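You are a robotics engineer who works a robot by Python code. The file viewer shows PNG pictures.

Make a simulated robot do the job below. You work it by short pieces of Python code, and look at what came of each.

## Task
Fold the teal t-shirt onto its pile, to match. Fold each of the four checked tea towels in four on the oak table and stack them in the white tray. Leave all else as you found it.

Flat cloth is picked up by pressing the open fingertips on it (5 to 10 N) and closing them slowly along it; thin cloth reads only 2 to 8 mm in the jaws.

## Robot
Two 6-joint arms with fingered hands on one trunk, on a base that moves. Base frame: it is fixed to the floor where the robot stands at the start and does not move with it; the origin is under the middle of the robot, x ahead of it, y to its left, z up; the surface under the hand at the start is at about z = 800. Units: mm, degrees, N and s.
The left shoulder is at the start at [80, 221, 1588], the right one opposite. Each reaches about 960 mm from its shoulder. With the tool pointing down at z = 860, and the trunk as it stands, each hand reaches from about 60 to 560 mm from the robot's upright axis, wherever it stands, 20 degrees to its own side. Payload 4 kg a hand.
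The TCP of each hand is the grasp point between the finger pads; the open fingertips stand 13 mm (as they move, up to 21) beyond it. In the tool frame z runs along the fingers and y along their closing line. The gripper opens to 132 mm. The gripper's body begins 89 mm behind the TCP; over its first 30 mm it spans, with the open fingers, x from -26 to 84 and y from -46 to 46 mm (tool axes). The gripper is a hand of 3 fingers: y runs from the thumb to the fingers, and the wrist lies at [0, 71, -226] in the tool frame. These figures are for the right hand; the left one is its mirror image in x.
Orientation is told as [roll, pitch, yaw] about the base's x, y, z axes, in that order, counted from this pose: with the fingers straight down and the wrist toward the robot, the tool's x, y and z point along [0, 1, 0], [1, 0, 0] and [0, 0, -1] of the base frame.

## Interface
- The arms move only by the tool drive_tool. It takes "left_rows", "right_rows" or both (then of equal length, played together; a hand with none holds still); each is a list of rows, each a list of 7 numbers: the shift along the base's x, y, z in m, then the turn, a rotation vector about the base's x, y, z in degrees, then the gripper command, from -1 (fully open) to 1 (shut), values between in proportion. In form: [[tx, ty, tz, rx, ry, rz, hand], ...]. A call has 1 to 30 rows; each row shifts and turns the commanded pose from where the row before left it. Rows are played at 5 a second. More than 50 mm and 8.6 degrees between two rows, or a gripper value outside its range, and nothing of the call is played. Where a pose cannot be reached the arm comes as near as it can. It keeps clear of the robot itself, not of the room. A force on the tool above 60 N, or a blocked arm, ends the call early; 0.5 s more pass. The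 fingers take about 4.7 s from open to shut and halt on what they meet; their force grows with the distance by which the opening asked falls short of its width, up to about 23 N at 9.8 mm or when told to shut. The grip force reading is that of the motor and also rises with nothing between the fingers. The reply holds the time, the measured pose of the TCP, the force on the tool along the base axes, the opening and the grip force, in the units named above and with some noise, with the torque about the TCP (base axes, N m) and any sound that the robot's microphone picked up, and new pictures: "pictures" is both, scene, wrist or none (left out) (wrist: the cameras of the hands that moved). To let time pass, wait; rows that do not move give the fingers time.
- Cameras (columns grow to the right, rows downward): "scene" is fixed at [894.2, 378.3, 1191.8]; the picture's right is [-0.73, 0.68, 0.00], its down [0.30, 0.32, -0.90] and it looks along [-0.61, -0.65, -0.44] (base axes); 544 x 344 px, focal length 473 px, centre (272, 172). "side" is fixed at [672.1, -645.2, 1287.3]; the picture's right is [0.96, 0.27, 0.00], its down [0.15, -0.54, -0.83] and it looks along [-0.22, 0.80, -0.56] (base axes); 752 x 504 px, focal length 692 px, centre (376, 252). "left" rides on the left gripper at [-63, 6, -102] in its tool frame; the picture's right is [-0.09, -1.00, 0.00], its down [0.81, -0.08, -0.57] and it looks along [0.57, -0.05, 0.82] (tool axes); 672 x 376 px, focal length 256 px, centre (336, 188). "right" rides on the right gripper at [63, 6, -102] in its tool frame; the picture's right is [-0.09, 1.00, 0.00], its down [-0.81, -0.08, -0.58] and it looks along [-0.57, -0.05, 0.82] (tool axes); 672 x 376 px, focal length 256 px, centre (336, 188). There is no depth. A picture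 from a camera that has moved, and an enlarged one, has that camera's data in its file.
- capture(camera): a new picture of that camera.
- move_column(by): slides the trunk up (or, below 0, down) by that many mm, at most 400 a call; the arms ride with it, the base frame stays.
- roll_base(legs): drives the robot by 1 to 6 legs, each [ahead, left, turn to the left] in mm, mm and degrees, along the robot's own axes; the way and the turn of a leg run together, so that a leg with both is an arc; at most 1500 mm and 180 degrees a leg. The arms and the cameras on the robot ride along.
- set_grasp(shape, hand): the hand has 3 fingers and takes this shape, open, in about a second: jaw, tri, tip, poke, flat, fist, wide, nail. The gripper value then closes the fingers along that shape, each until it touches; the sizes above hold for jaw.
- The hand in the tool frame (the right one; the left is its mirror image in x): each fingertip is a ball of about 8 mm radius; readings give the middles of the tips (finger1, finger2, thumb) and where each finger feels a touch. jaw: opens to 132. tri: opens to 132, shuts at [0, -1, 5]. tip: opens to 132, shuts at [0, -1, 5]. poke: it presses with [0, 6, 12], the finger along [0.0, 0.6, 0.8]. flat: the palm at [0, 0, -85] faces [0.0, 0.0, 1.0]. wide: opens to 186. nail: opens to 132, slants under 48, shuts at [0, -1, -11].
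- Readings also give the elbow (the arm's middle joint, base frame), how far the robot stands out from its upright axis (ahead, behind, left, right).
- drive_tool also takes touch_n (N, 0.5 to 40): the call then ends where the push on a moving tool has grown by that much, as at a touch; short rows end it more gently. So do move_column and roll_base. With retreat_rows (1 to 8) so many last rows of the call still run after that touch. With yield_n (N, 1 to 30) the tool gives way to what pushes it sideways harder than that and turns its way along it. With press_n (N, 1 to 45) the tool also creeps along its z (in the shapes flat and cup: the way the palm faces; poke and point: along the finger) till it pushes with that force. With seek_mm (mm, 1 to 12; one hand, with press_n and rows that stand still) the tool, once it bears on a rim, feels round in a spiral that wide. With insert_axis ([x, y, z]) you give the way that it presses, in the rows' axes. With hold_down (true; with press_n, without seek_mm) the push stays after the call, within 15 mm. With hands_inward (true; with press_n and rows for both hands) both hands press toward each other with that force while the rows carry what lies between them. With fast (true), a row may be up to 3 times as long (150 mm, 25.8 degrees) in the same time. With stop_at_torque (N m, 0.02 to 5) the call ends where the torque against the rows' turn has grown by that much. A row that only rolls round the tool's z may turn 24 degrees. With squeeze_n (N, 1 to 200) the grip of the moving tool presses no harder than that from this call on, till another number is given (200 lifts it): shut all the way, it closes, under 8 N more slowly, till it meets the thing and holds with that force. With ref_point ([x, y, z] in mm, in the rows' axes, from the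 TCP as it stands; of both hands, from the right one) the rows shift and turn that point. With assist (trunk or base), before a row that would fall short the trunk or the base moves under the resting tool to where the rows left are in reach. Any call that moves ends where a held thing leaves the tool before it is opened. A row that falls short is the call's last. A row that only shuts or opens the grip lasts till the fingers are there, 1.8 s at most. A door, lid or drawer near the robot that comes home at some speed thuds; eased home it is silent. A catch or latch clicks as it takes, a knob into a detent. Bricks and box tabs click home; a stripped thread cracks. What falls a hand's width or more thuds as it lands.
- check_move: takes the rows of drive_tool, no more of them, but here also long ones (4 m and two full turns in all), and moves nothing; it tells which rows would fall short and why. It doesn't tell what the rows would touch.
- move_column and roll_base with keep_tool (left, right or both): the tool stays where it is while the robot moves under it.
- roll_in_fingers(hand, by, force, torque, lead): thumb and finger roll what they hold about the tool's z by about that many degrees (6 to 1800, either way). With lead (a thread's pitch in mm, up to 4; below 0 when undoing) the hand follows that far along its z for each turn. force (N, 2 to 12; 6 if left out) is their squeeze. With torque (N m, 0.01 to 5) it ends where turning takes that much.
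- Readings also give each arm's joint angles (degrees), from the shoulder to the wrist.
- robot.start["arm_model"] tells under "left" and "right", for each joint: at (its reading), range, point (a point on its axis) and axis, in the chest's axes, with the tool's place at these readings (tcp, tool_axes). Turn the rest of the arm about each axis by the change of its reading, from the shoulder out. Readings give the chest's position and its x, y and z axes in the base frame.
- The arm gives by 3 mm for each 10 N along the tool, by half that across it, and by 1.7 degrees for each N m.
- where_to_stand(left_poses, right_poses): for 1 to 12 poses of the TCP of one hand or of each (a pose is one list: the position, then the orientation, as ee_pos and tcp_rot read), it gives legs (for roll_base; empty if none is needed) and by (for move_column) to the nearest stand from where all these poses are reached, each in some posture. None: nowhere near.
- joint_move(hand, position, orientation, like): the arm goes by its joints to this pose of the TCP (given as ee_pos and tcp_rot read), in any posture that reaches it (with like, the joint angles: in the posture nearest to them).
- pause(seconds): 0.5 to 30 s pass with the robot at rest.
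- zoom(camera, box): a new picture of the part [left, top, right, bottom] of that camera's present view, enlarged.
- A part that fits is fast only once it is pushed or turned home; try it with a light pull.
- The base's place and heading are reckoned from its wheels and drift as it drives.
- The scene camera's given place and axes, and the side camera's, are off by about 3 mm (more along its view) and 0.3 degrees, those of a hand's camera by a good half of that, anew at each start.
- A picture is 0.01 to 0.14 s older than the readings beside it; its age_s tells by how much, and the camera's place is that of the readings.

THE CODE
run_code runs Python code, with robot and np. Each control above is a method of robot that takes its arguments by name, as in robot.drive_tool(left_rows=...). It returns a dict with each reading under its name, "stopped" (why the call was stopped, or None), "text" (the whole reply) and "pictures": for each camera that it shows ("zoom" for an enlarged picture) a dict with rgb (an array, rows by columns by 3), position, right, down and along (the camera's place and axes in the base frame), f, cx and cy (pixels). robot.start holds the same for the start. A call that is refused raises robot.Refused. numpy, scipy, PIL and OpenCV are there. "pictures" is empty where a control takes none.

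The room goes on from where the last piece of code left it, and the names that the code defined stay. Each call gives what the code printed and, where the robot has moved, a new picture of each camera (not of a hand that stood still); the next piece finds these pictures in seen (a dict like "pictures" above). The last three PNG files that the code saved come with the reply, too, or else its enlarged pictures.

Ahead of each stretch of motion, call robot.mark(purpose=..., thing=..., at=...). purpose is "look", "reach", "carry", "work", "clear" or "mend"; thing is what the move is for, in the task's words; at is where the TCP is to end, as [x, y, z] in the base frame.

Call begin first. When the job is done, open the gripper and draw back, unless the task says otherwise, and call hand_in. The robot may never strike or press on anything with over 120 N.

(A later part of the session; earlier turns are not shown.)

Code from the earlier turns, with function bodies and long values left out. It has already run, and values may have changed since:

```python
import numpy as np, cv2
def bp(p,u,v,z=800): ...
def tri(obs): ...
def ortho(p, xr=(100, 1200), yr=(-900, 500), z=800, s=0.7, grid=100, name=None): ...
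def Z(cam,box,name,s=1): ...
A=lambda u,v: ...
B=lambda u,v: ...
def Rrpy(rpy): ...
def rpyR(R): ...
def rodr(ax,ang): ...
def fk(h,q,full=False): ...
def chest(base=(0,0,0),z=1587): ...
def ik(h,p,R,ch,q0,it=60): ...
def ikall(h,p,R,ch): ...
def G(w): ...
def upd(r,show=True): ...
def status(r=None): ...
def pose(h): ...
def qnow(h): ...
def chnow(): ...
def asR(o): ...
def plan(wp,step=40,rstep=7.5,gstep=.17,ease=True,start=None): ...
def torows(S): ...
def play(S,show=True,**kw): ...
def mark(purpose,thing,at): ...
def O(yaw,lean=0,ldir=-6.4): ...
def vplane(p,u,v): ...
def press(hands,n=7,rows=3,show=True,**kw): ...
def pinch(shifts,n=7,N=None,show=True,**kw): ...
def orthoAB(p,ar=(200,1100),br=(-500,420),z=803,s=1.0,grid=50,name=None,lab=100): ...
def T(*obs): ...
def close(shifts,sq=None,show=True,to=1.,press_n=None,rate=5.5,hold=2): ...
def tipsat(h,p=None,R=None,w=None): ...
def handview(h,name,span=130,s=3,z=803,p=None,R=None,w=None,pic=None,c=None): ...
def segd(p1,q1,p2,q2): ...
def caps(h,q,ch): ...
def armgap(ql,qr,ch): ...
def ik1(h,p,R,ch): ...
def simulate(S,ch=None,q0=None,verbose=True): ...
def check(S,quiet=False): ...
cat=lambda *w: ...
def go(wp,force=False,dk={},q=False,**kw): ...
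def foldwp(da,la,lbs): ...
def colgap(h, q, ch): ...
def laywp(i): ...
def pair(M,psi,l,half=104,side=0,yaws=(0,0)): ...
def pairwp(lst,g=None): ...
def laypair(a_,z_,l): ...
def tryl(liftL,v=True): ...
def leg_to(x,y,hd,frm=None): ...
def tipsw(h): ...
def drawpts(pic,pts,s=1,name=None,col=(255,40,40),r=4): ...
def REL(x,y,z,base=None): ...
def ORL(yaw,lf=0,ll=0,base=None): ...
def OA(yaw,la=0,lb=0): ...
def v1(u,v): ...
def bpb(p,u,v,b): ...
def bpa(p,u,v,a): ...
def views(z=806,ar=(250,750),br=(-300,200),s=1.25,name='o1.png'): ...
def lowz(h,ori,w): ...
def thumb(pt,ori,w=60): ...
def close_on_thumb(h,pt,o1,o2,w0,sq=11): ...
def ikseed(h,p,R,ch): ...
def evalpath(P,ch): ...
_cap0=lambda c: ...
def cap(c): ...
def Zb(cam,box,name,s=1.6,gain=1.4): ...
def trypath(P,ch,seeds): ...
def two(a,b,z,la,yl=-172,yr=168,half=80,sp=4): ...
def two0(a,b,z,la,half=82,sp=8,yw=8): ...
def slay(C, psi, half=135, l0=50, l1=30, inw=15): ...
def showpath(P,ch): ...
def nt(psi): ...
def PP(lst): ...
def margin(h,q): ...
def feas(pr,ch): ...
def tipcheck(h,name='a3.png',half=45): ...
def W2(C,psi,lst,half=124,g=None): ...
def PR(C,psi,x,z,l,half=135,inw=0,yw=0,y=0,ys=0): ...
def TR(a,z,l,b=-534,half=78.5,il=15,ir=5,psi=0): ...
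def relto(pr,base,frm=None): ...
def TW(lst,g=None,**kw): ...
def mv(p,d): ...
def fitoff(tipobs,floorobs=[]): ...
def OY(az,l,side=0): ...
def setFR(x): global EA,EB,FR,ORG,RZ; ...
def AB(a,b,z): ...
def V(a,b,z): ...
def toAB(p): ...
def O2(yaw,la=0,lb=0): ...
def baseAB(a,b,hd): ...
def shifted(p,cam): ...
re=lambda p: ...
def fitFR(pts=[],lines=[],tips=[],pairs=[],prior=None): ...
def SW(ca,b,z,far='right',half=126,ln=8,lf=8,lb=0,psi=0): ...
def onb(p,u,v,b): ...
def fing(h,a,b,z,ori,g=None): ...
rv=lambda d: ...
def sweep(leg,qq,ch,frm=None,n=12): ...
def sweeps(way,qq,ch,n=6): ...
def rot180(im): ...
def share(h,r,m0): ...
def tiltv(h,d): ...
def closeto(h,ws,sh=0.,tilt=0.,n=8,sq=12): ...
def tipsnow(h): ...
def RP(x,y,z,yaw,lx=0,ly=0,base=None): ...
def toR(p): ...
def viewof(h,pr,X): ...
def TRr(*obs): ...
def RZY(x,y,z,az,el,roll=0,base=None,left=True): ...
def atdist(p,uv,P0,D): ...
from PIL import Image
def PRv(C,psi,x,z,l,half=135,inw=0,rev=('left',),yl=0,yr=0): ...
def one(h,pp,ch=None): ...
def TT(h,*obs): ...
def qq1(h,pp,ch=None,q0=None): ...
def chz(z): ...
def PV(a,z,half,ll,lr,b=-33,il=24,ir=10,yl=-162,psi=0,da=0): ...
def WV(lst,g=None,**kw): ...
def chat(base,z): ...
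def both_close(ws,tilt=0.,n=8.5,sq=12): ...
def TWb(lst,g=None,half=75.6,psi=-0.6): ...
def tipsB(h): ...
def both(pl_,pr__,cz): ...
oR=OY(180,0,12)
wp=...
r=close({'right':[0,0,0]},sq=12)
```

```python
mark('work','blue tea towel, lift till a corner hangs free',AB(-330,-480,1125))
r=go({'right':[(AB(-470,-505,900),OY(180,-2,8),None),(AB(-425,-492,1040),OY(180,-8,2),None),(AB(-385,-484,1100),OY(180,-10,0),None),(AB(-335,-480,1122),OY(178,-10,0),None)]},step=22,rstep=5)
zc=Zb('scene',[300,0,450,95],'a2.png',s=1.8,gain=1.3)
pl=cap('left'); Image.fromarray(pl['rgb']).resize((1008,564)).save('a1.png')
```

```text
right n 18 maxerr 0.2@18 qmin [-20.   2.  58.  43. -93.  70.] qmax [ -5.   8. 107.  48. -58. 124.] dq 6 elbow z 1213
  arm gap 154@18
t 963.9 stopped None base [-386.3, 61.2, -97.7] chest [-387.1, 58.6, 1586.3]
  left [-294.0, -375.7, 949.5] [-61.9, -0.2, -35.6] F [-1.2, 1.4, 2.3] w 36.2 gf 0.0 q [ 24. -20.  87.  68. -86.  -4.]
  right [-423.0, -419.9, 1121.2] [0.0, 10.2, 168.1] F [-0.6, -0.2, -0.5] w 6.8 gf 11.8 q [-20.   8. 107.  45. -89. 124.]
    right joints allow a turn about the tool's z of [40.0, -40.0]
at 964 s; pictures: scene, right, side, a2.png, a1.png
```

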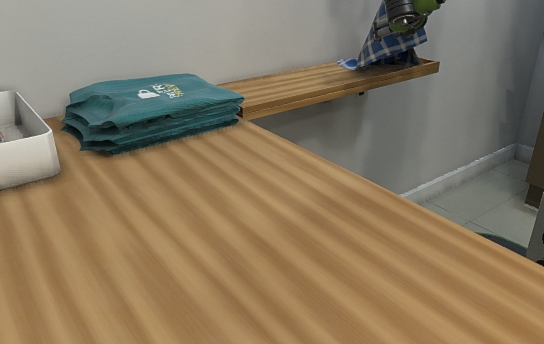

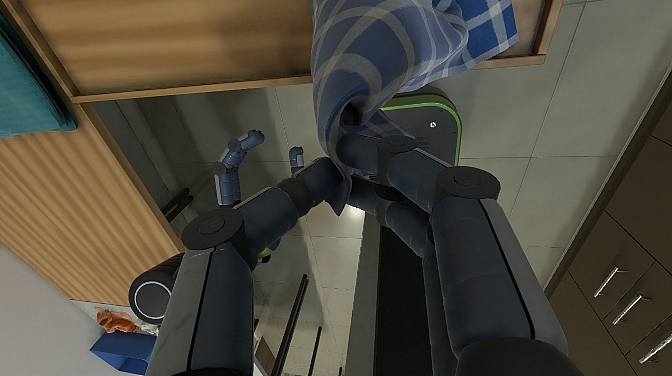

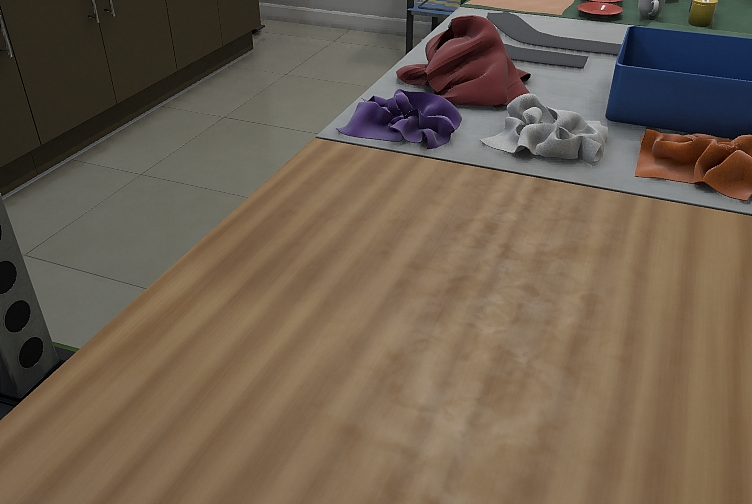

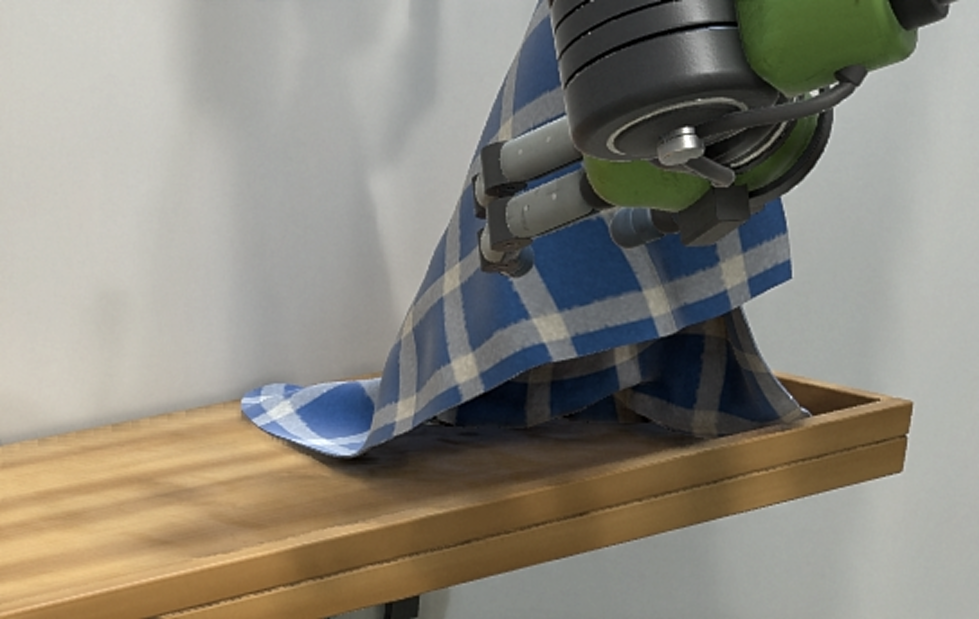

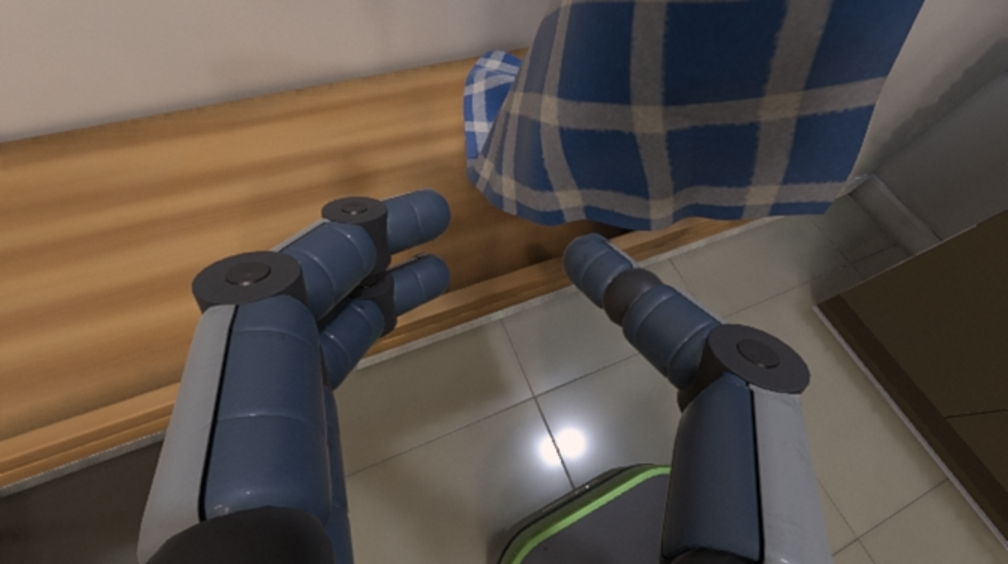

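```python
plb=dict(pl); plb['rgb']=np.array(Image.fromarray(pl['rgb']).resize((1008,564))); plb['f']=pl['f']*1.5; plb['cx']=pl['cx']*1.5; plb['cy']=pl['cy']*1.5
pr_=cap('right')
for nm,a_,b_ in [('corner',(790,277),(825,213)),('S1',(735,272),(765,195)),('S2',(655,297),(660,205)),('S3',(552,330),(572,205)),('S4',(467,375),(510,192))]:
    print(nm,TRr((zc,*a_),(plb,*b_)))
print('corner in right cam',TRr((zc,790,277),(pr_,415,140)))
print('contact',toR(bp(zc,350,455,804)),'far L',toR(bp(zc,243,405,808)),'far R',toR(bp(pr_,518,40,806)))
print('apex',toR(pose('right')[0]))
def sols(h,pp,ch=None):
    ch=ch or chnow(); out=[]
    for q0 in ([0,0,80,0,-90,0],[0,0,80,-60,-90,-20],[0,0,80,60,-90,20],[0,0,80,130,-50,-30],[0,0,80,-130,-50,30],[0,0,100,0,-60,100],[0,0,100,0,-60,-100],[0,0,80,0,40,100],[0,0,80,0,40,-100],[0,0,80,-50,40,150]):
        q,e=ik(h,pp[0],asR(pp[1]),ch,q0,40)
        if e<1 and not any(np.abs(q-o).max()<5 for o in out): out.append(q)
    return [(o.round().astype(int).tolist(),round(colgap(h,o,ch))) for o in out]
for az in (0,15,30,45):
    for el in (-10,-30,-45):
        print(az,el,sols('left',RZY(470,0,900,az,el,left=True)))
```

```text
corner (array([402. ,  -0.3, 918.5]), [(13.6, -9.2), (-18.9, 1.4)])
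S1 (array([421.3,  16.1, 918.2]), [(11.2, -5.3), (-13.0, -0.2)])
S2 (array([440. ,  53.1, 906.6]), [(4.2, -0.6), (-3.5, -1.0)])
S3 (array([468.3,  85.3, 890.5]), [(8.7, 1.3), (-6.3, -3.6)])
S4 (array([505.2, 100.2, 865.5]), [(4.4, 1.6), (-2.6, -2.1)])
corner in right cam (array([407.8, -16.8, 915.2]), [(23.2, -8.1), (-5.2, -6.7)])
contact [604.4  66.6 804. ] far L [701.7  42.7 808. ] far R [ 476.3 -156.8  806. ]
apex [ 481.7   28.1 1121.2]
0 -10 [([-42, -4, 48, 2, 38, 95], 115)]
0 -30 [([-37, -11, 72, 134, -9, -27], 106), ([-38, -11, 72, -44, 9, 152], 106)]
0 -45 [([-33, -11, 81, 46, -20, 69], 103), ([-33, -11, 81, -134, 20, -111], 103)]
15 -10 [([-53, 3, 41, 40, 45, 70], 120), ([-53, 3, 41, -140, -45, -110], 120)]
15 -30 [([-48, -7, 68, 75, 18, 44], 111), ([-48, -7, 68, -105, -18, -136], 111)]
15 -45 [([-42, -8, 79, -23, -15, 149], 109), ([-42, -8, 79, 157, 15, -31], 109)]
30 -10 [([-59, 18, 17, 58, 61, 67], 129), ([-59, 18, 18, -122, -61, -113], 129)]
30 -30 [([-54, 0, 61, 89, 36, 39], 115), ([-54, 0, 61, -91, -36, -141], 115)]
30 -45 [([-48, -4, 74, 124, 28, 12], 113), ([-48, -4, 74, -56, -28, -168], 113)]
45 -10 []
45 -30 [([-57, 9, 50, -85, -52, -137], 124), ([-57, 9, 50, 95, 52, 43], 124)]
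45 -45 [([-51, 3, 67, -63, -43, -152], 122), ([-51, 3, 67, 117, 43, 28], 122)]
at 966 s; pictures: none, as the robot has not moved
```

```python
for yaw in (-120,-135):
    for lx,ly in ((0,10),(0,25),(10,20),(-10,25)):
        print(yaw,lx,ly,qq1('right',RP(524,165,1118,yaw,lx,ly)))
for x,y,az in ((390,270,-15),(400,250,-10),(467,231,-15),(467,231,0)):
    print(x,y,az,qq1('left',RZY(x,y,945,az,-25,left=True)),sols('left',RZY(x,y,945,az,-25,left=True))[:1])
```

```text
-120 0 10 ([-35, 20, 90, 24, -67, 156], 0.1, 15)
-120 0 25 ([-30, 15, 92, 41, -58, 149], 0.0, 23)
-120 10 20 ([-34, 12, 97, 30, -53, 149], 0.0, 23)
-120 -10 25 ([-28, 20, 85, 46, -65, 152], 0.0, 20)
-135 0 10 ([-36, 20, 91, 14, -65, 172], 5.6, 0)
-135 0 25 ([-32, 14, 94, 28, -54, 169], 0.0, 3)
-135 10 20 ([-36, 11, 98, 16, -49, 171], 0.0, 1)
-135 -10 25 ([-29, 19, 88, 34, -62, 170], 0.0, 1)
390 270 -15 ([52, -18, 83, 64, -99, -14], 0.1, 15) [([52, -18, 83, 64, -99, -14], 37)]
400 250 -10 ([46, -22, 86, 69, -89, -10], 0.0, 26) [([46, -22, 86, 69, -89, -10], 11)]
467 231 -15 ([32, -14, 80, 73, -82, -6], 0.0, 32) [([32, -14, 80, 73, -82, -6], 61)]
467 231 0 ([24, -20, 85, 81, -61, -2], 0.0, 46) [([24, -20, 85, 81, -61, -2], 24)]
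at 966 s; pictures: none, as the robot has not moved
```

```python
mark('work','blue tea towel, turn its hanging corner to the left hand',RP(524,165,1115,0)[0])
upd(robot.roll_base(legs=[[0,90,0]]),False)
r=go({'right':[RP(524,78,1115,-133,5,12)+(None,)],'left':[RZY(395,200,955,-22,-28,left=True)+(None,)]},step=12,rstep=4)
if r:
    zc=Zb('scene',[260,0,440,110],'a2.png',s=1.8,gain=1.3)
    pl=cap('left'); Image.fromarray(pl['rgb']).resize((1008,564)).save('a1.png')
```

```text
right n 11 maxerr 0.2@11 qmin [-29.   8. 103.  19. -89. 124.] qmax [-19.   9. 107.  44. -64. 163.] dq 5 elbow z 1221
left n 11 maxerr 0.1@3 qmin [ 23. -22.  87.  65. -95.  -7.] qmax [ 39. -19.  90.  69. -86.  -3.] dq 2 elbow z 1220
  arm gap 154@0
t 970.5 stopped None base [-296.5, 52.2, -97.5] chest [-300.9, 47.0, 1586.3]
  left [-148.7, -365.3, 955.0] [-62.0, 0.1, -29.5] F [-0.9, 0.6, 1.7] w 36.0 gf 0.1 q [ 40. -22.  90.  65. -95.  -7.]
  right [-285.6, -477.8, 1114.7] [-4.4, 12.4, 129.2] F [-0.7, 0.2, 0.0] w 5.6 gf 11.5 q [-29.   9. 104.  19. -64. 163.]
    left joints allow a turn about the tool's z of [40.0, -80.0]
    right joints allow a turn about the tool's z of [0.0, -90.0]
at 971 s; pictures: scene, right, left, side, a2.png, a1.png
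```

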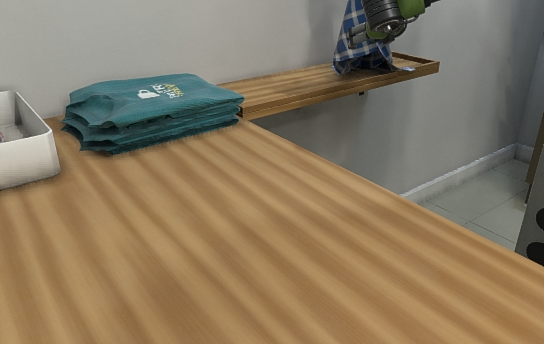

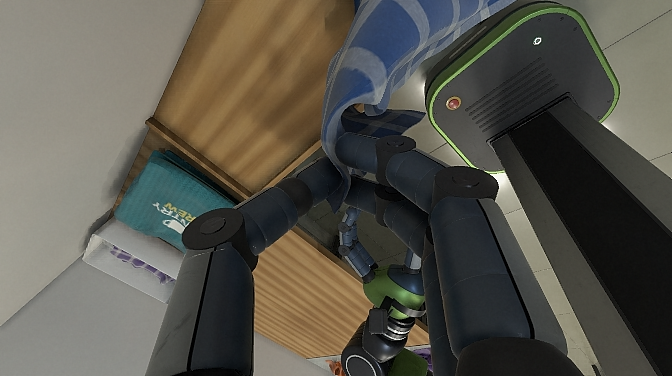

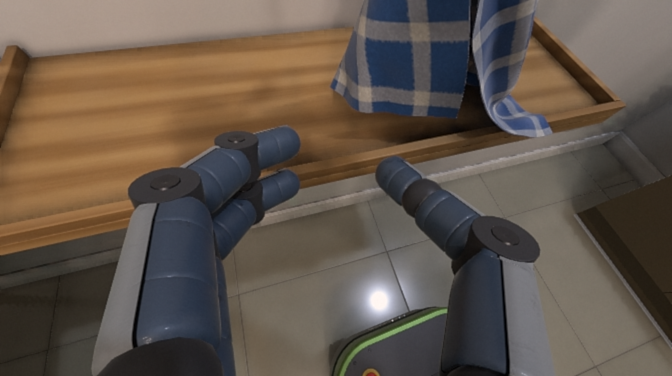

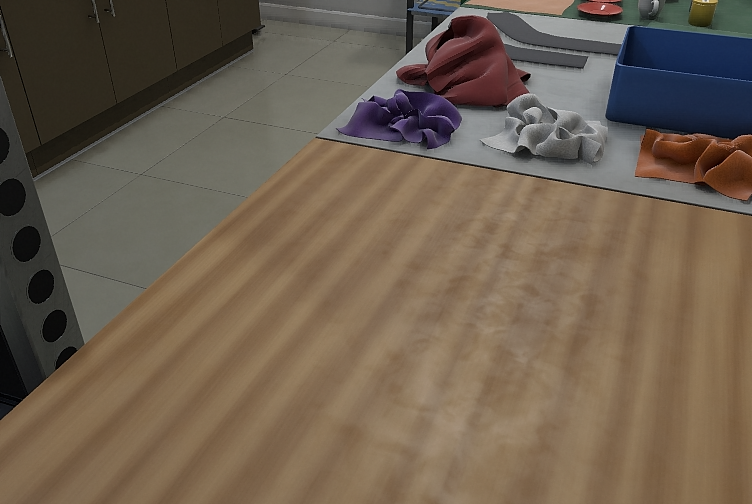

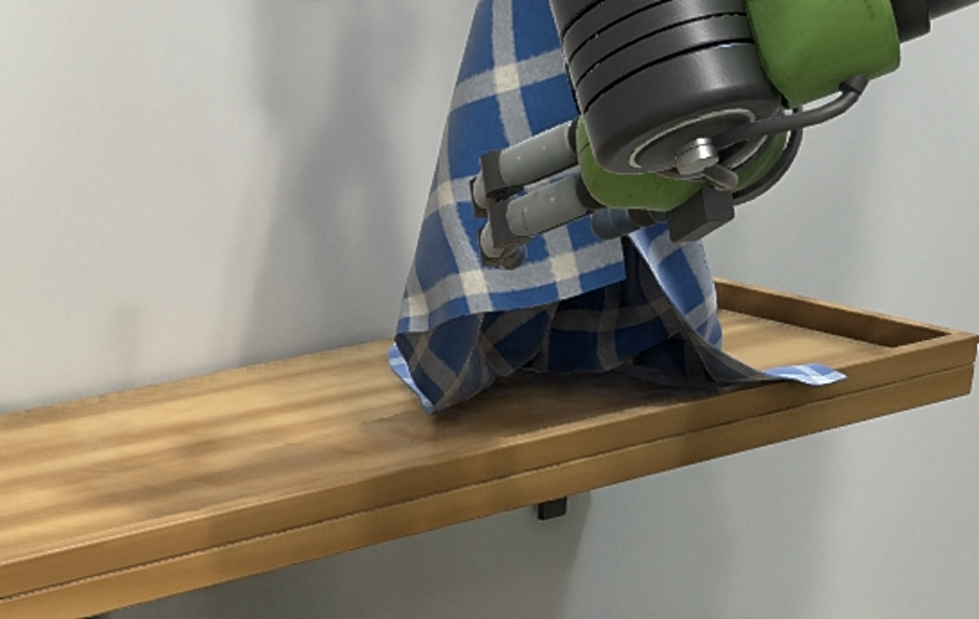

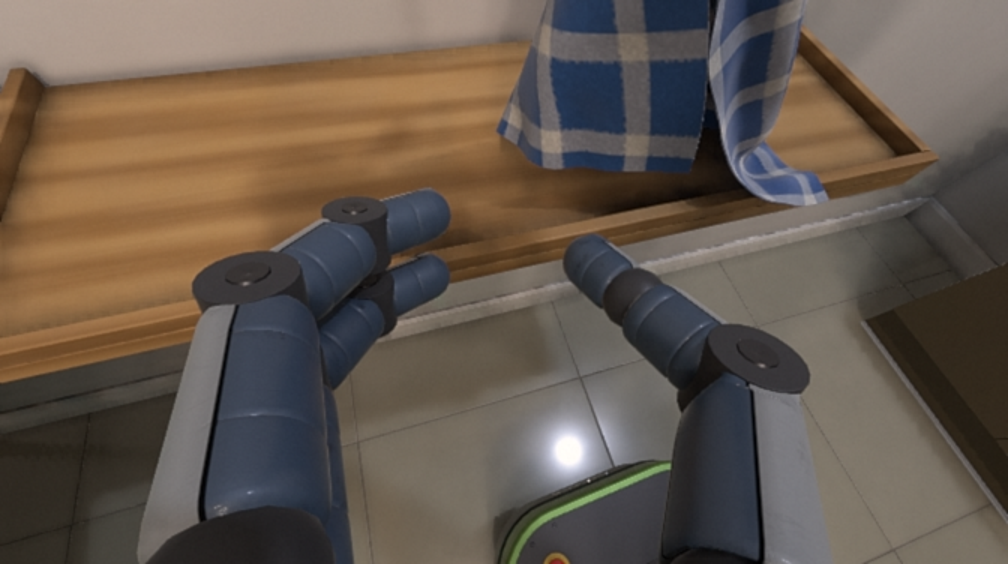

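```python
zl=Zb('left',[320,0,560,140],'a1.png',s=1.5,gain=1.5)
zc=Zb('scene',[325,25,395,80],'a2.png',s=1.8,gain=1.4)
pr_=cap('right'); zr=Zb('right',[320,70,460,170],'a3.png',s=1.3,gain=1.8)
print(zl['rgb'].shape,zc['rgb'].shape,zr['rgb'].shape)
```

```text
(564, 1008, 3) (619, 979, 3) (489, 874, 3)
at 973 s; pictures: a1.png, a2.png, a3.png
```

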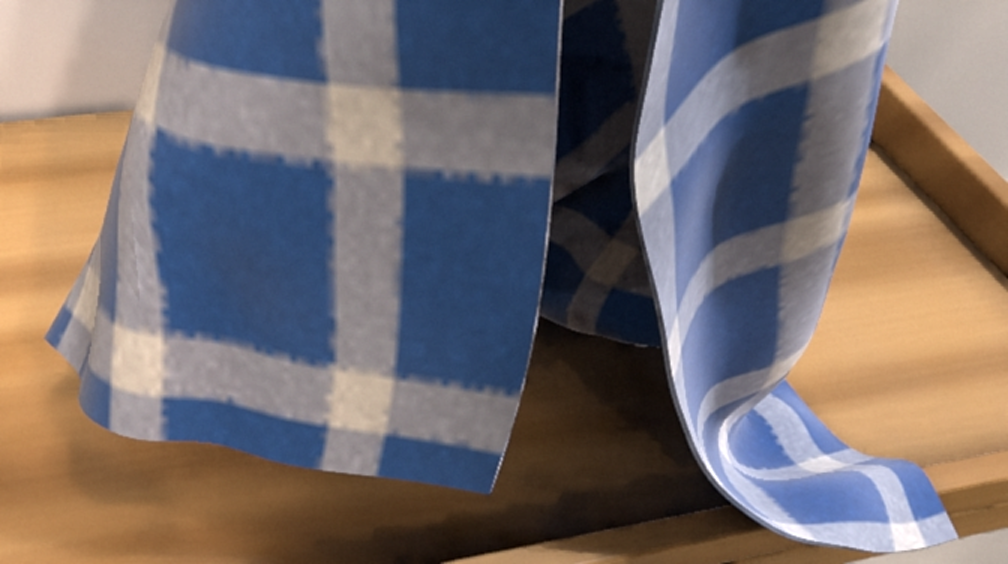

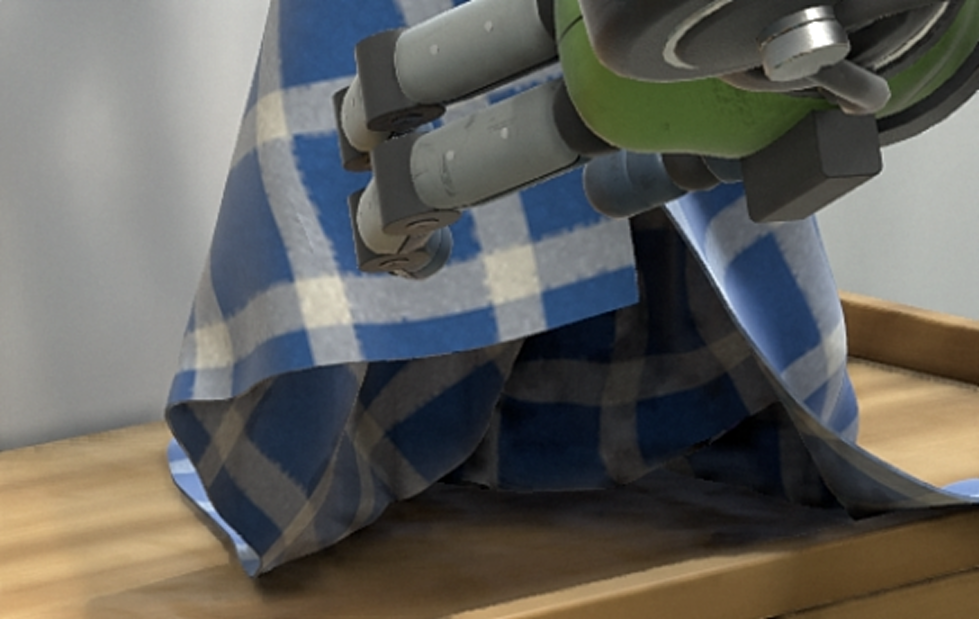

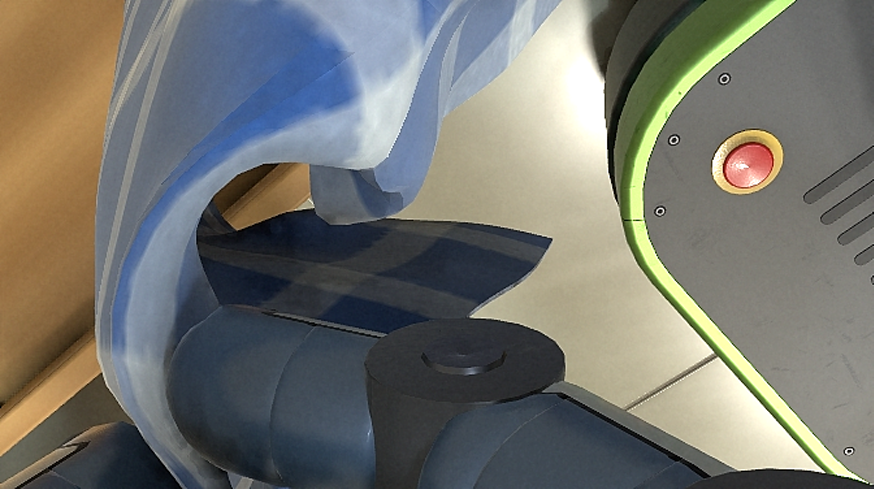

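```python
print('corner',TRr((zl,490,491),(zr,552,240)))
print('corner',TRr((zl,490,491),(zc,638,301)))
print('S1',TRr((zl,362,402),(zc,512,278)))
print('S2',TRr((zl,138,362),(zc,323,303)))
print('S3',TRr((zl,88,298),(zc,212,347)))
print('far R',toR(bp(zl,957,538,824)))
for az in (0,10,20,30):
    for el in (-15,-30):
        print(az,el,sols('left',RZY(470,110,925,az,el,left=True)),'| stand-off',sols('left',RZY(470-60*np.cos(np.radians(az)),110-60*np.sin(np.radians(az)),940,az,el,left=True))[:1])
```

```text
corner (array([441.5,  94.3, 904.2]), [(-0.2, -0.1), (0.2, 0.1)])
corner (array([438.4,  96.1, 907.2]), [(6.4, 2.9), (-5.1, -0.2)])
S1 (array([463.2, 114.5, 911.6]), [(3.7, 2.6), (-3.2, -1.1)])
S2 (array([491. , 151.7, 905.7]), [(0.8, 0.8), (-0.4, -0.7)])
S3 (array([532.8, 146.1, 886.9]), [(0.6, 0.6), (-0.3, -0.7)])
far R [ 437.  -115.1  824. ]
0 -15 [([-12, -18, 71, 127, -36, -39], 73), ([-12, -18, 71, -53, 36, 141], 73)] | stand-off [([-18, -27, 80, 136, -33, -45], 84)]
0 -30 [([-11, -20, 84, 89, -30, 7], 68), ([-11, -20, 85, -92, 30, -172], 68)] | stand-off [([-15, -29, 93, 93, -26, 5], 81)]
10 -15 [([-25, -17, 71, -13, 25, 111], 91)] | stand-off [([-40, -25, 79, -159, -26, -98], 118)]
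10 -30 [([-21, -20, 84, 103, -12, 2], 85)] | stand-off [([-33, -28, 92, 164, -4, -54], 111)]
20 -15 [([-36, -15, 69, 33, 28, 73], 104), ([-36, -15, 69, -147, -28, -107], 104)] | stand-off [([-53, -20, 76, 60, 37, 52], 127)]
20 -30 [([-31, -19, 83, 66, 7, 47], 99), ([-31, -19, 83, -114, -7, -133], 99)] | stand-off [([-46, -24, 90, 89, 20, 30], 124)]
30 -15 [([-43, -11, 66, 59, 38, 54], 109), ([-43, -11, 66, -121, -38, -126], 109)] | stand-off [([-59, -14, 72, 76, 49, 43], 124)]
30 -30 [([-38, -15, 81, 90, 22, 30], 106), ([-38, -15, 81, -90, -22, -150], 106)] | stand-off [([-53, -19, 86, 98, 36, 28], 126)]
at 973 s; pictures: none, as the robot has not moved
```

```python
gp=np.array([456,106,922.]); AZ,EL=-4,-18
zt=np.array([np.cos(np.radians(AZ))*np.cos(np.radians(EL)),np.sin(np.radians(AZ))*np.cos(np.radians(EL)),np.sin(np.radians(EL))])
mark('reach','blue tea towel, first corner',RZY(*gp,AZ,EL)[0])
print(simulate(plan({'left':[RZY(*(gp-55*zt),AZ,EL)+(G(40),),RZY(*gp,AZ,EL)+(G(40),)]},step=22,rstep=5)))
r=go({'left':[RZY(*(gp-55*zt),AZ,EL)+(G(40),)]},step=22,rstep=5)
if r:
    zl=Zb('left',[230,20,470,240],'a1.png',s=1.5,gain=1.5)
    pr_=cap('right'); zr=Zb('right',[320,70,460,170],'a3.png',s=1.3,gain=1.8)
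```

```text
left n 8 maxerr 0.2@2 qmin [-12. -29.  74.  65. -95. -30.] qmax [ 39. -20.  90. 117. -37.  -7.] dq 17 elbow z 1220
  arm gap 138@8
(True, {'left': array([ -8.7, -19.7,  74.4, 114. , -39.3, -28.1]), 'right': array([-29.4,   8.9, 104. ,  19.1, -63.6, 163. ])})
left n 6 maxerr 0.2@4 qmin [-11. -29.  83.  65. -95. -29.] qmax [ 39. -22.  90. 116. -38.  -7.] dq 15 elbow z 1224
  arm gap 165@6
NOT PLAYED
left hand would fall short: row 3, 4, 5, 6 (row 3: the arm would meet the robot's body; short by 19.0 mm and 4.0 degrees; another posture of the arm reaches the last pose; with assist the robot looks for a place from which the rows are in reach)
at 973 s; pictures: scene, side
```

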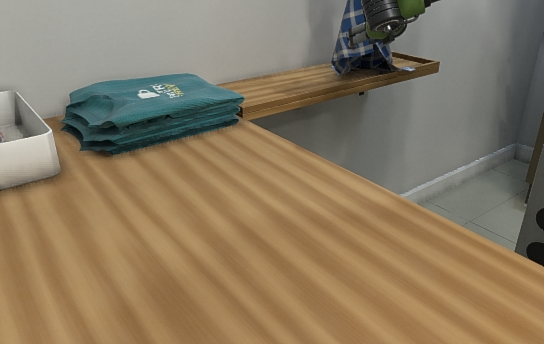

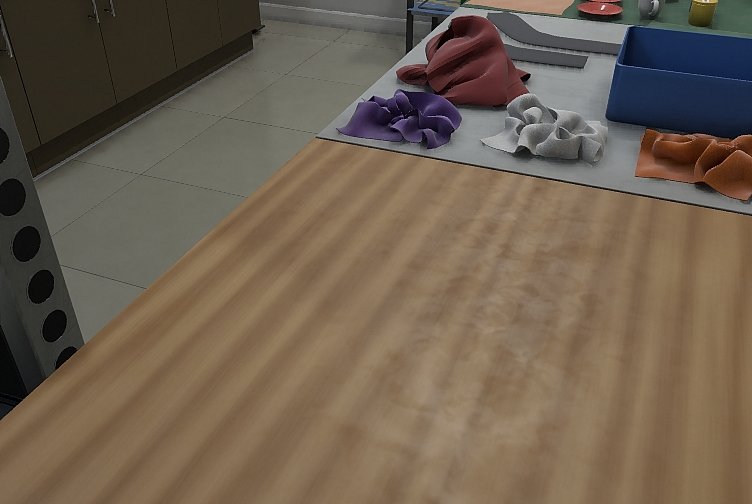

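```python
print(qq1('right',RP(584,78,1115,-133,5,12)))
S=plan({'left':[RZY(*(gp+[60,0,0]-55*zt),AZ,EL)+(G(40),),RZY(*(gp+[60,0,0]),AZ,EL)+(G(40),)]},step=22,rstep=5)
print(simulate(S)); print(check(S))
```

```text
([-25, 17, 93, 23, -62, 158], 0.1, 13)
left n 9 maxerr 0.1@6 qmin [ -8. -25.  68.  65. -95. -24.] qmax [ 39. -12.  90. 110. -39.  -6.] dq 12 elbow z 1211
  arm gap 109@9
(True, {'left': array([ -6.4, -11.7,  68.3, 109.6, -40.3, -24.1]), 'right': array([-29.4,   8.9, 104. ,  19.1, -63.6, 163. ])})
left hand would fall short: row 3 (row 3: the arm would meet the robot's body; short by 21.0 mm and 3.0 degrees; another posture of the arm reaches the last pose; with assist the robot looks for a place from which the rows are in reach)
False
at 973 s; pictures: scene, side
```

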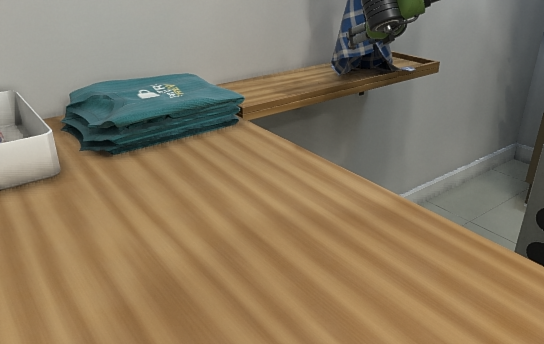

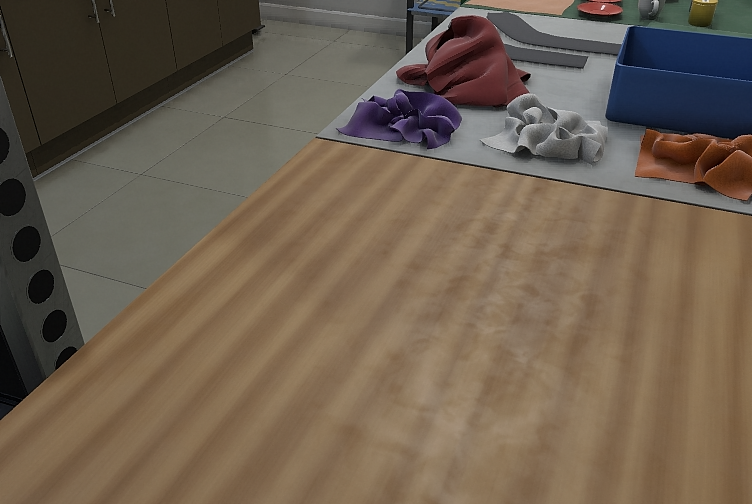

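```python
S=plan({'left':[RZY(455,200,955,-22,-28)+(None,),RZY(*(gp+[60,0,0]-55*zt),AZ,EL)+(G(40),),RZY(*(gp+[60,0,0]),AZ,EL)+(G(40),)]},step=15,rstep=4)
print(check(S))
```

```text
every row is in reach
True
at 973 s; pictures: scene, side
```

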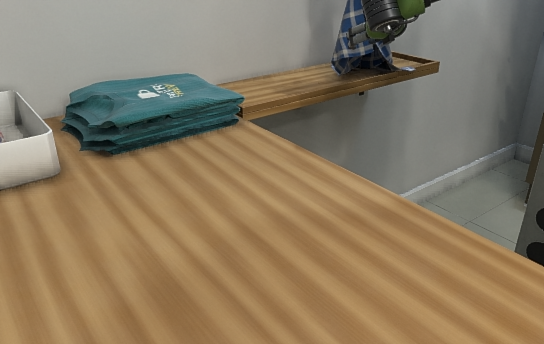

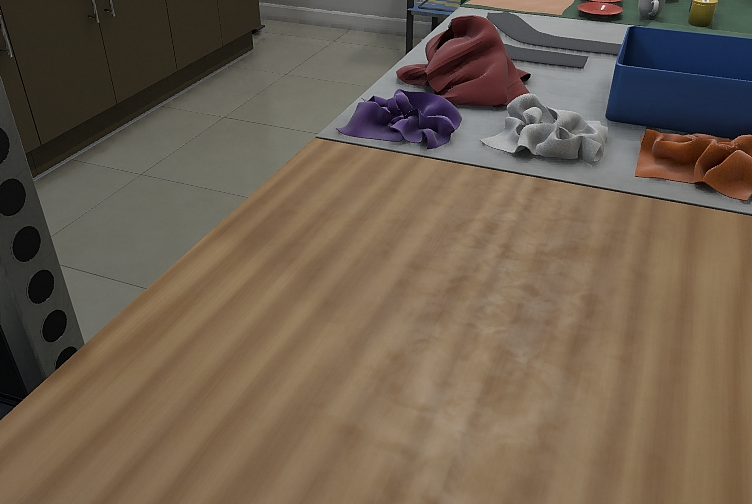

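```python
GP=RZY(*gp,AZ,EL); SO=RZY(*(gp-55*zt),AZ,EL)
upd(robot.roll_base(legs=[[-60,0,0]],keep_tool='both'))
r=go({'left':[SO+(G(40),)]},step=20,rstep=4)
if r:
    zl=Zb('left',[230,20,470,240],'a1.png',s=1.5,gain=1.5)
    pr_=cap('right'); zr=Zb('right',[320,70,460,170],'a3.png',s=1.3,gain=1.8)
```

```text
t 975.1 stopped None base [-296.1, 108.8, -97.6] chest [-292.4, 107.8, 1586.3]
  left [-148.1, -363.8, 955.1] [-62.0, 0.1, -29.6] F [-1.7, 1.6, 2.0] w 36.0 gf 0.0 q [ 31. -15.  85.  68. -88.  -2.]
  right [-285.4, -475.2, 1114.6] [-4.5, 12.2, 129.1] F [-0.1, 0.2, 0.0] w 5.8 gf 11.9 q [-26.  17.  93.  22. -62. 159.]
left n 7 maxerr 0.1@6 qmin [ -7. -21.  79.  68. -88. -22.] qmax [ 30. -15.  85. 109. -39.  -2.] dq 10 elbow z 1214
  arm gap 163@7
t 977.2 stopped None base [-296.1, 108.8, -97.6] chest [-292.5, 107.4, 1586.3]
  left [-240.5, -362.8, 938.7] [-72.1, 0.0, -11.5] F [-1.3, 1.0, 2.7] w 38.3 gf 0.0 q [ -7. -21.  79. 109. -39. -23.]
  right [-285.6, -475.8, 1114.3] [-4.5, 12.2, 129.1] F [-0.4, -0.3, 0.0] w 5.8 gf 11.7 q [-26.  17.  93.  22. -62. 159.]
    left joints allow a turn about the tool's z of [280.0, -40.0]
at 977 s; pictures: scene, left, side, a1.png, a3.png
```

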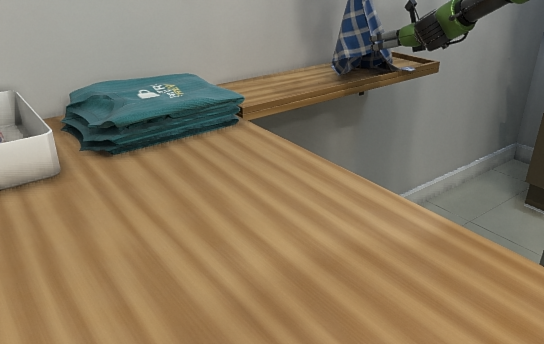

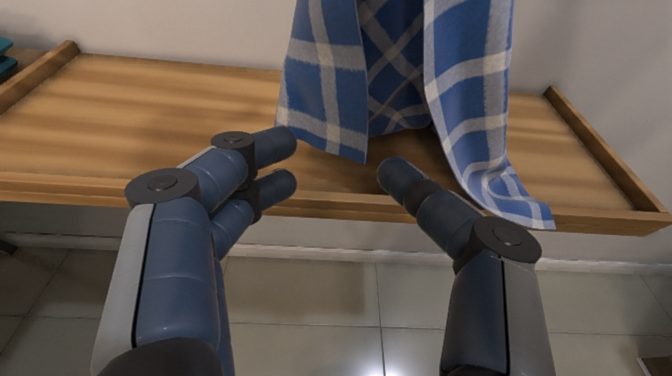

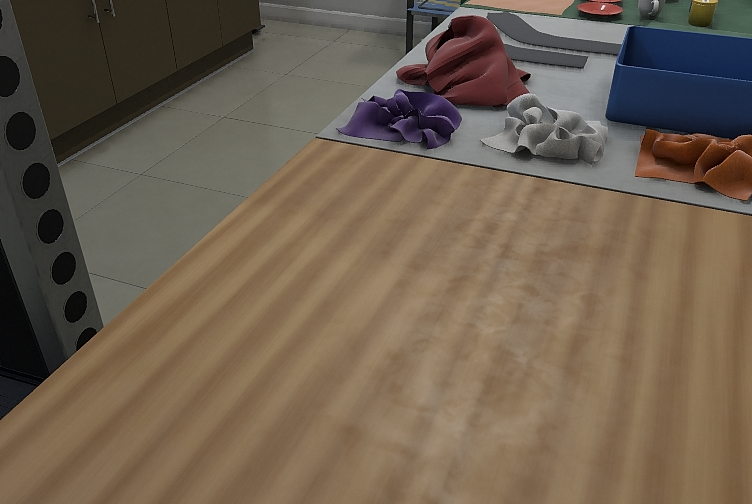

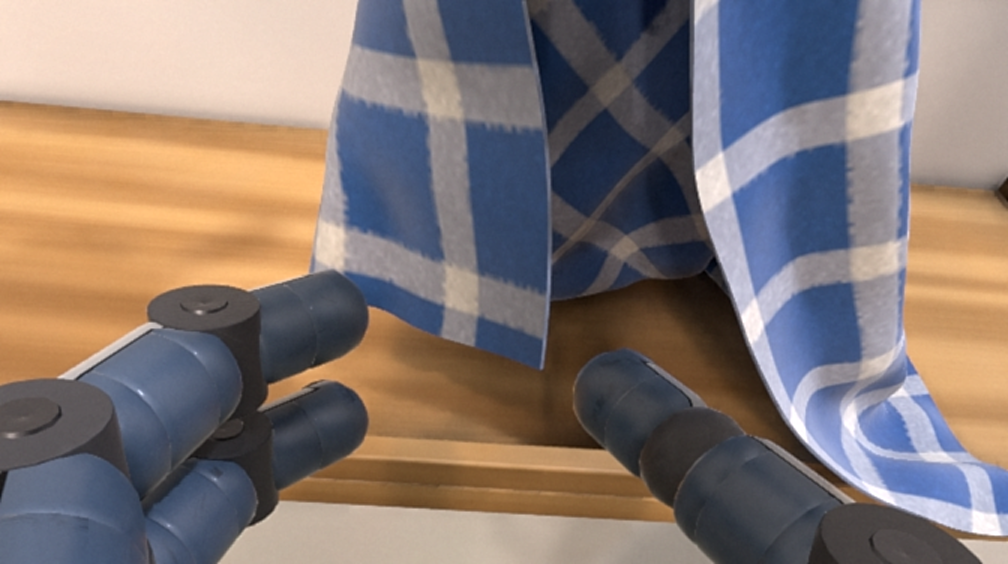

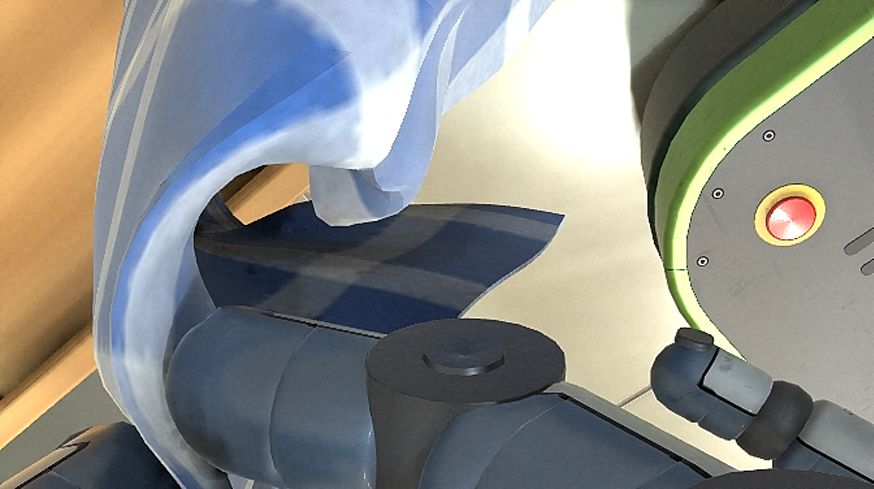

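```python
zc=Zb('scene',[335,20,405,75],'a2.png',s=1.8,gain=1.4)
TT('left',(zl,542,368),(zr,563,215))
```

```text
[497.5  94.9 904.4] tool [ 20.7 -20.   47.5] [(-3.9, -1.6), (4.7, -1.7)]
at 977 s; pictures: a2.png
```

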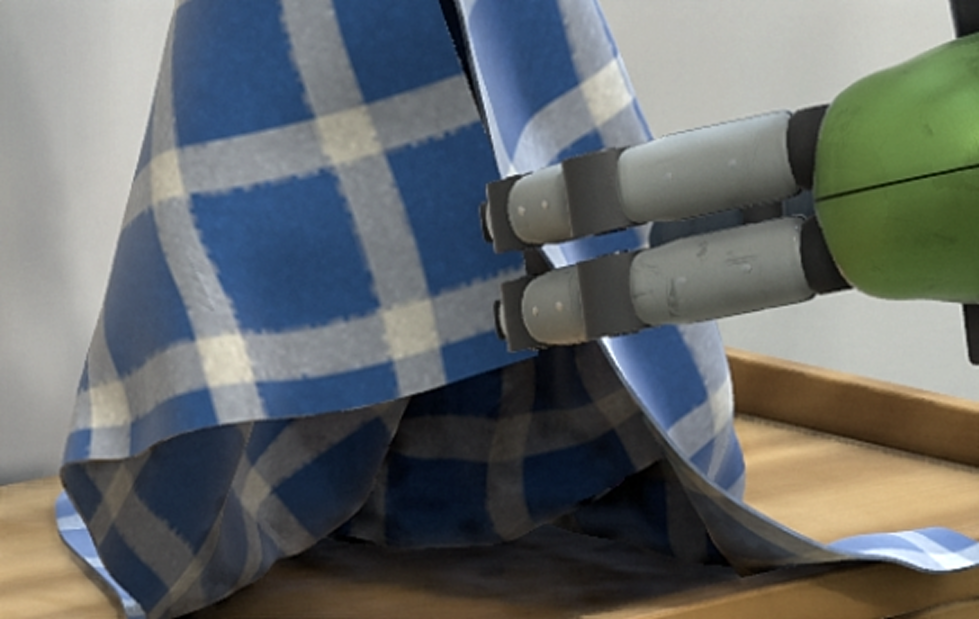

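```python
TT('left',(zl,460,293),(zc,412,328))
TT('left',(zl,440,88),(zc,350,137))
TT('left',(zl,540,100),(zc,472,95))
TT('left',(zl,330,245),(zc,225,360))
TT('left',(zl,712,180),(zr,440,110))
```

```text
[518.7 115.7 911.2] tool [ 8.2  2.2 64.2] [(-1.4, -4.2), (3.4, 3.3)]
[537.9 123.  956. ] tool [-40.2  10.8  68.2] [(-0.5, -4.5), (1.7, 3.3)]
[516.1 103.6 966.2] tool [-43.6 -10.   45.6] [(-0.7, -8.9), (3.1, 5.9)]
[546.5 153.3 903.6] tool [ 7.7 41.6 90.5] [(-1.3, -4.3), (3.2, 4.0)]
[538.   71.7 944.1] tool [-30.  -40.4  75.3] [(-72.9, -34.7), (102.1, -28.4)]
at 977 s; pictures: none, as the robot has not moved
```

```python
p,R=pose('left')
r=go({'left':[(p+R@np.array([1,-8,25.]),R,G(40)),(p+R@np.array([1,-8,57.]),R,G(40))]},step=16,q=True,dk=dict(pictures='none',show=False))
zl=Zb('left',[250,60,450,240],'a1.png',s=1.2,gain=1.5)
r=close({'left':R@np.array([0,4,0.])},sq=12)
zl=Zb('left',[250,60,450,240],'a2.png',s=1.2,gain=1.5)
zc=Zb('scene',[335,20,405,75],'a3.png',s=1.6,gain=1.4)
```

```text
t 983.0 stopped None base [-296.1, 108.8, -97.6] chest [-292.6, 107.2, 1586.3]
  left [-255.1, -415.2, 920.7] [-72.1, 0.0, -11.6] F [-1.0, 1.7, 2.7] w 4.9 gf 12.7 q [ -7. -12.  68. 111. -40. -25.]
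  right [-285.7, -475.7, 1114.3] [-4.5, 12.2, 129.1] F [-0.3, 0.5, -0.4] w 5.8 gf 12.1 q [-26.  17.  93.  22. -62. 159.]
    left_mean force [-1.47, 1.6, 2.55]
    right_mean force [-0.42, 0.24, -0.28]
    left joints allow a turn about the tool's z of [270.0, -50.0]
  tips left [[-12.2, 7.9, 2.5], [12.1, 7.3, 4.3], [0.7, -5.8, 0.9]]
at 984 s; pictures: scene, left, side, a1.png, a2.png, a3.png
```

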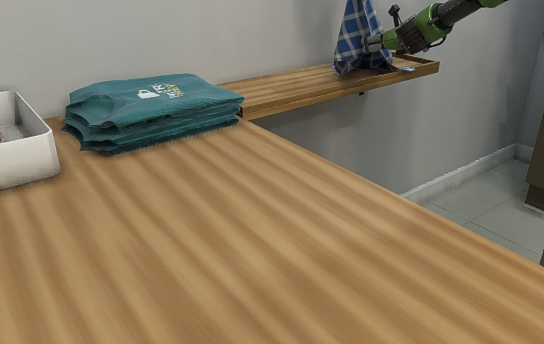

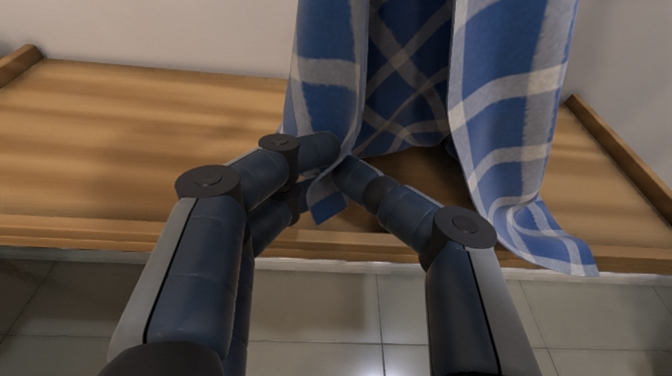

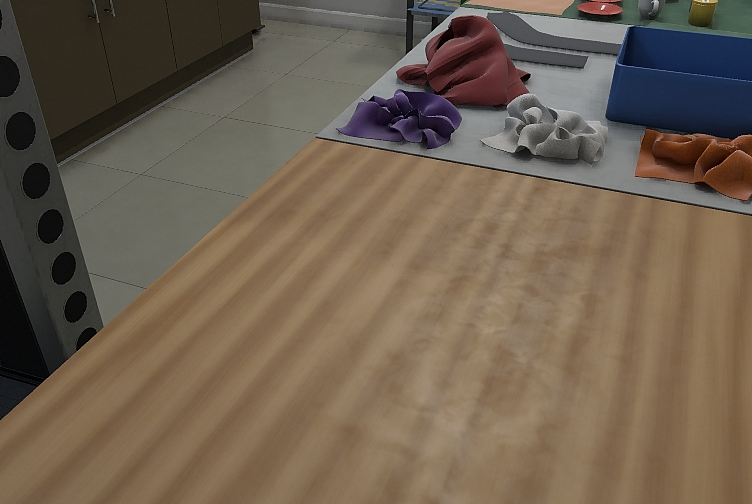

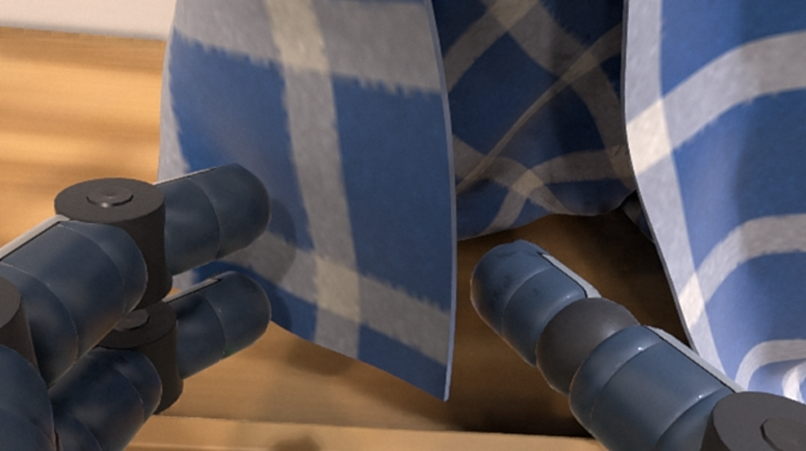

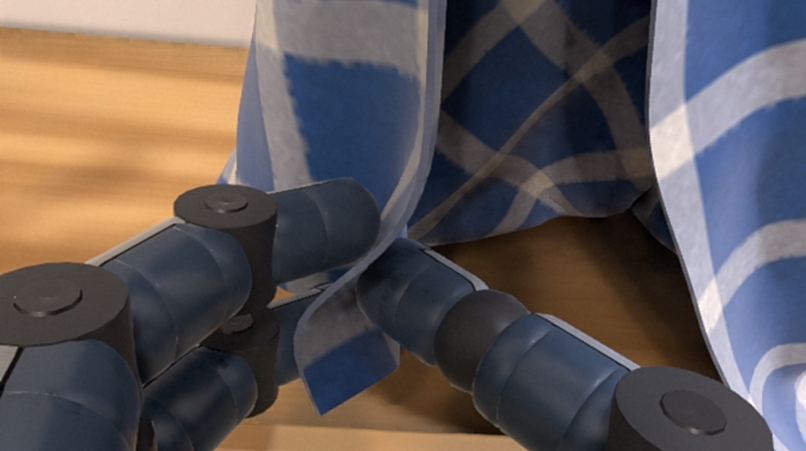

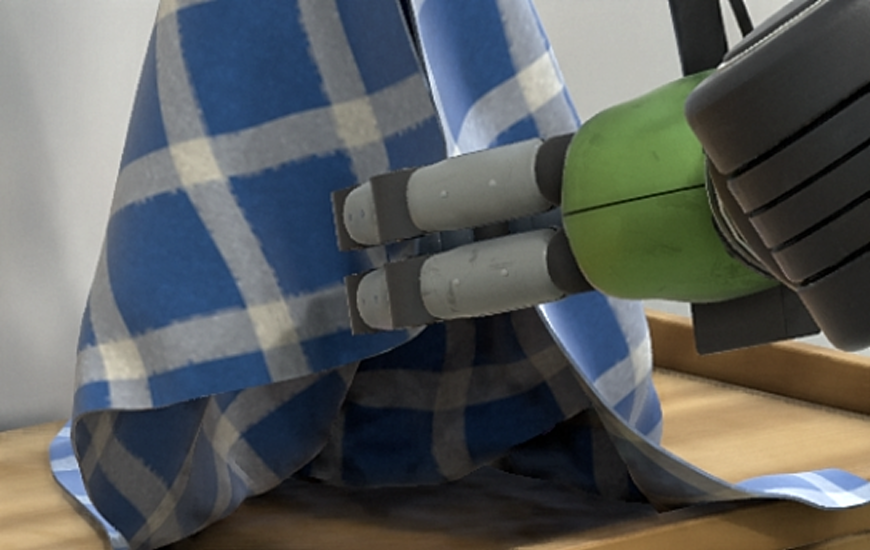

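```python
print(toR(pose('left')[0]),toR(pose('right')[0]),np.linalg.norm(pose('left')[0]-pose('right')[0]))
wp={'left':[RZY(520,135,985,-8,-25,roll=45)+(None,),RP(505,115,1070,0,60,-10)+(None,)],
    'right':[RP(550,-20,1095,-115,10,22)+(None,),RP(505,-85,1070,-100,15,35)+(None,)]}
S=plan(wp,step=22,rstep=5.5); print(simulate(S)); print(check(S))
print(asR(RZY(0,0,0,0,0,roll=90,base=(0,0,0))[1]).round(2))
for yaw,lx,ly in [(-45,32,32),(-45,45,20),(-45,55,10),(-60,45,25),(-90,45,0),(-70,45,15),(-30,60,10)]:
    print(yaw,lx,ly,sols('left',RP(500,40,1210,yaw,lx,ly))[:1])
```

```text
[514.  109.9 920.7] [ 578.    87.6 1114.3] 205.12817943910088
left n 17 maxerr 0.0@0 qmin [-15. -16.  67.   4. -79. -25.] qmax [ -1. -11. 116. 111. -40.  12.] dq 10 elbow z 1211
right n 17 maxerr 0.2@1 qmin [-26.  -2.  93.  23. -85.  88.] qmax [  8.  17. 100.  77. -62. 158.] dq 5 elbow z 1211
  arm gap 116@15
(True, {'left': array([-14.8, -15.8, 116.4,   4.1, -79. ,  11.6]), 'right': array([  8. ,  -1.8,  97.1,  76.9, -84.9,  88.4])})
every row is in reach
True
[[ 0.  0.  1.]
 [ 1.  0.  0.]
 [-0.  1.  0.]]
-45 32 32 []
-45 45 20 []
-45 55 10 []
-60 45 25 []
-90 45 0 [([-44, 3, 120, -63, -110, -60], 128)]
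-70 45 15 []
-30 60 10 []
at 984 s; pictures: scene, side
```

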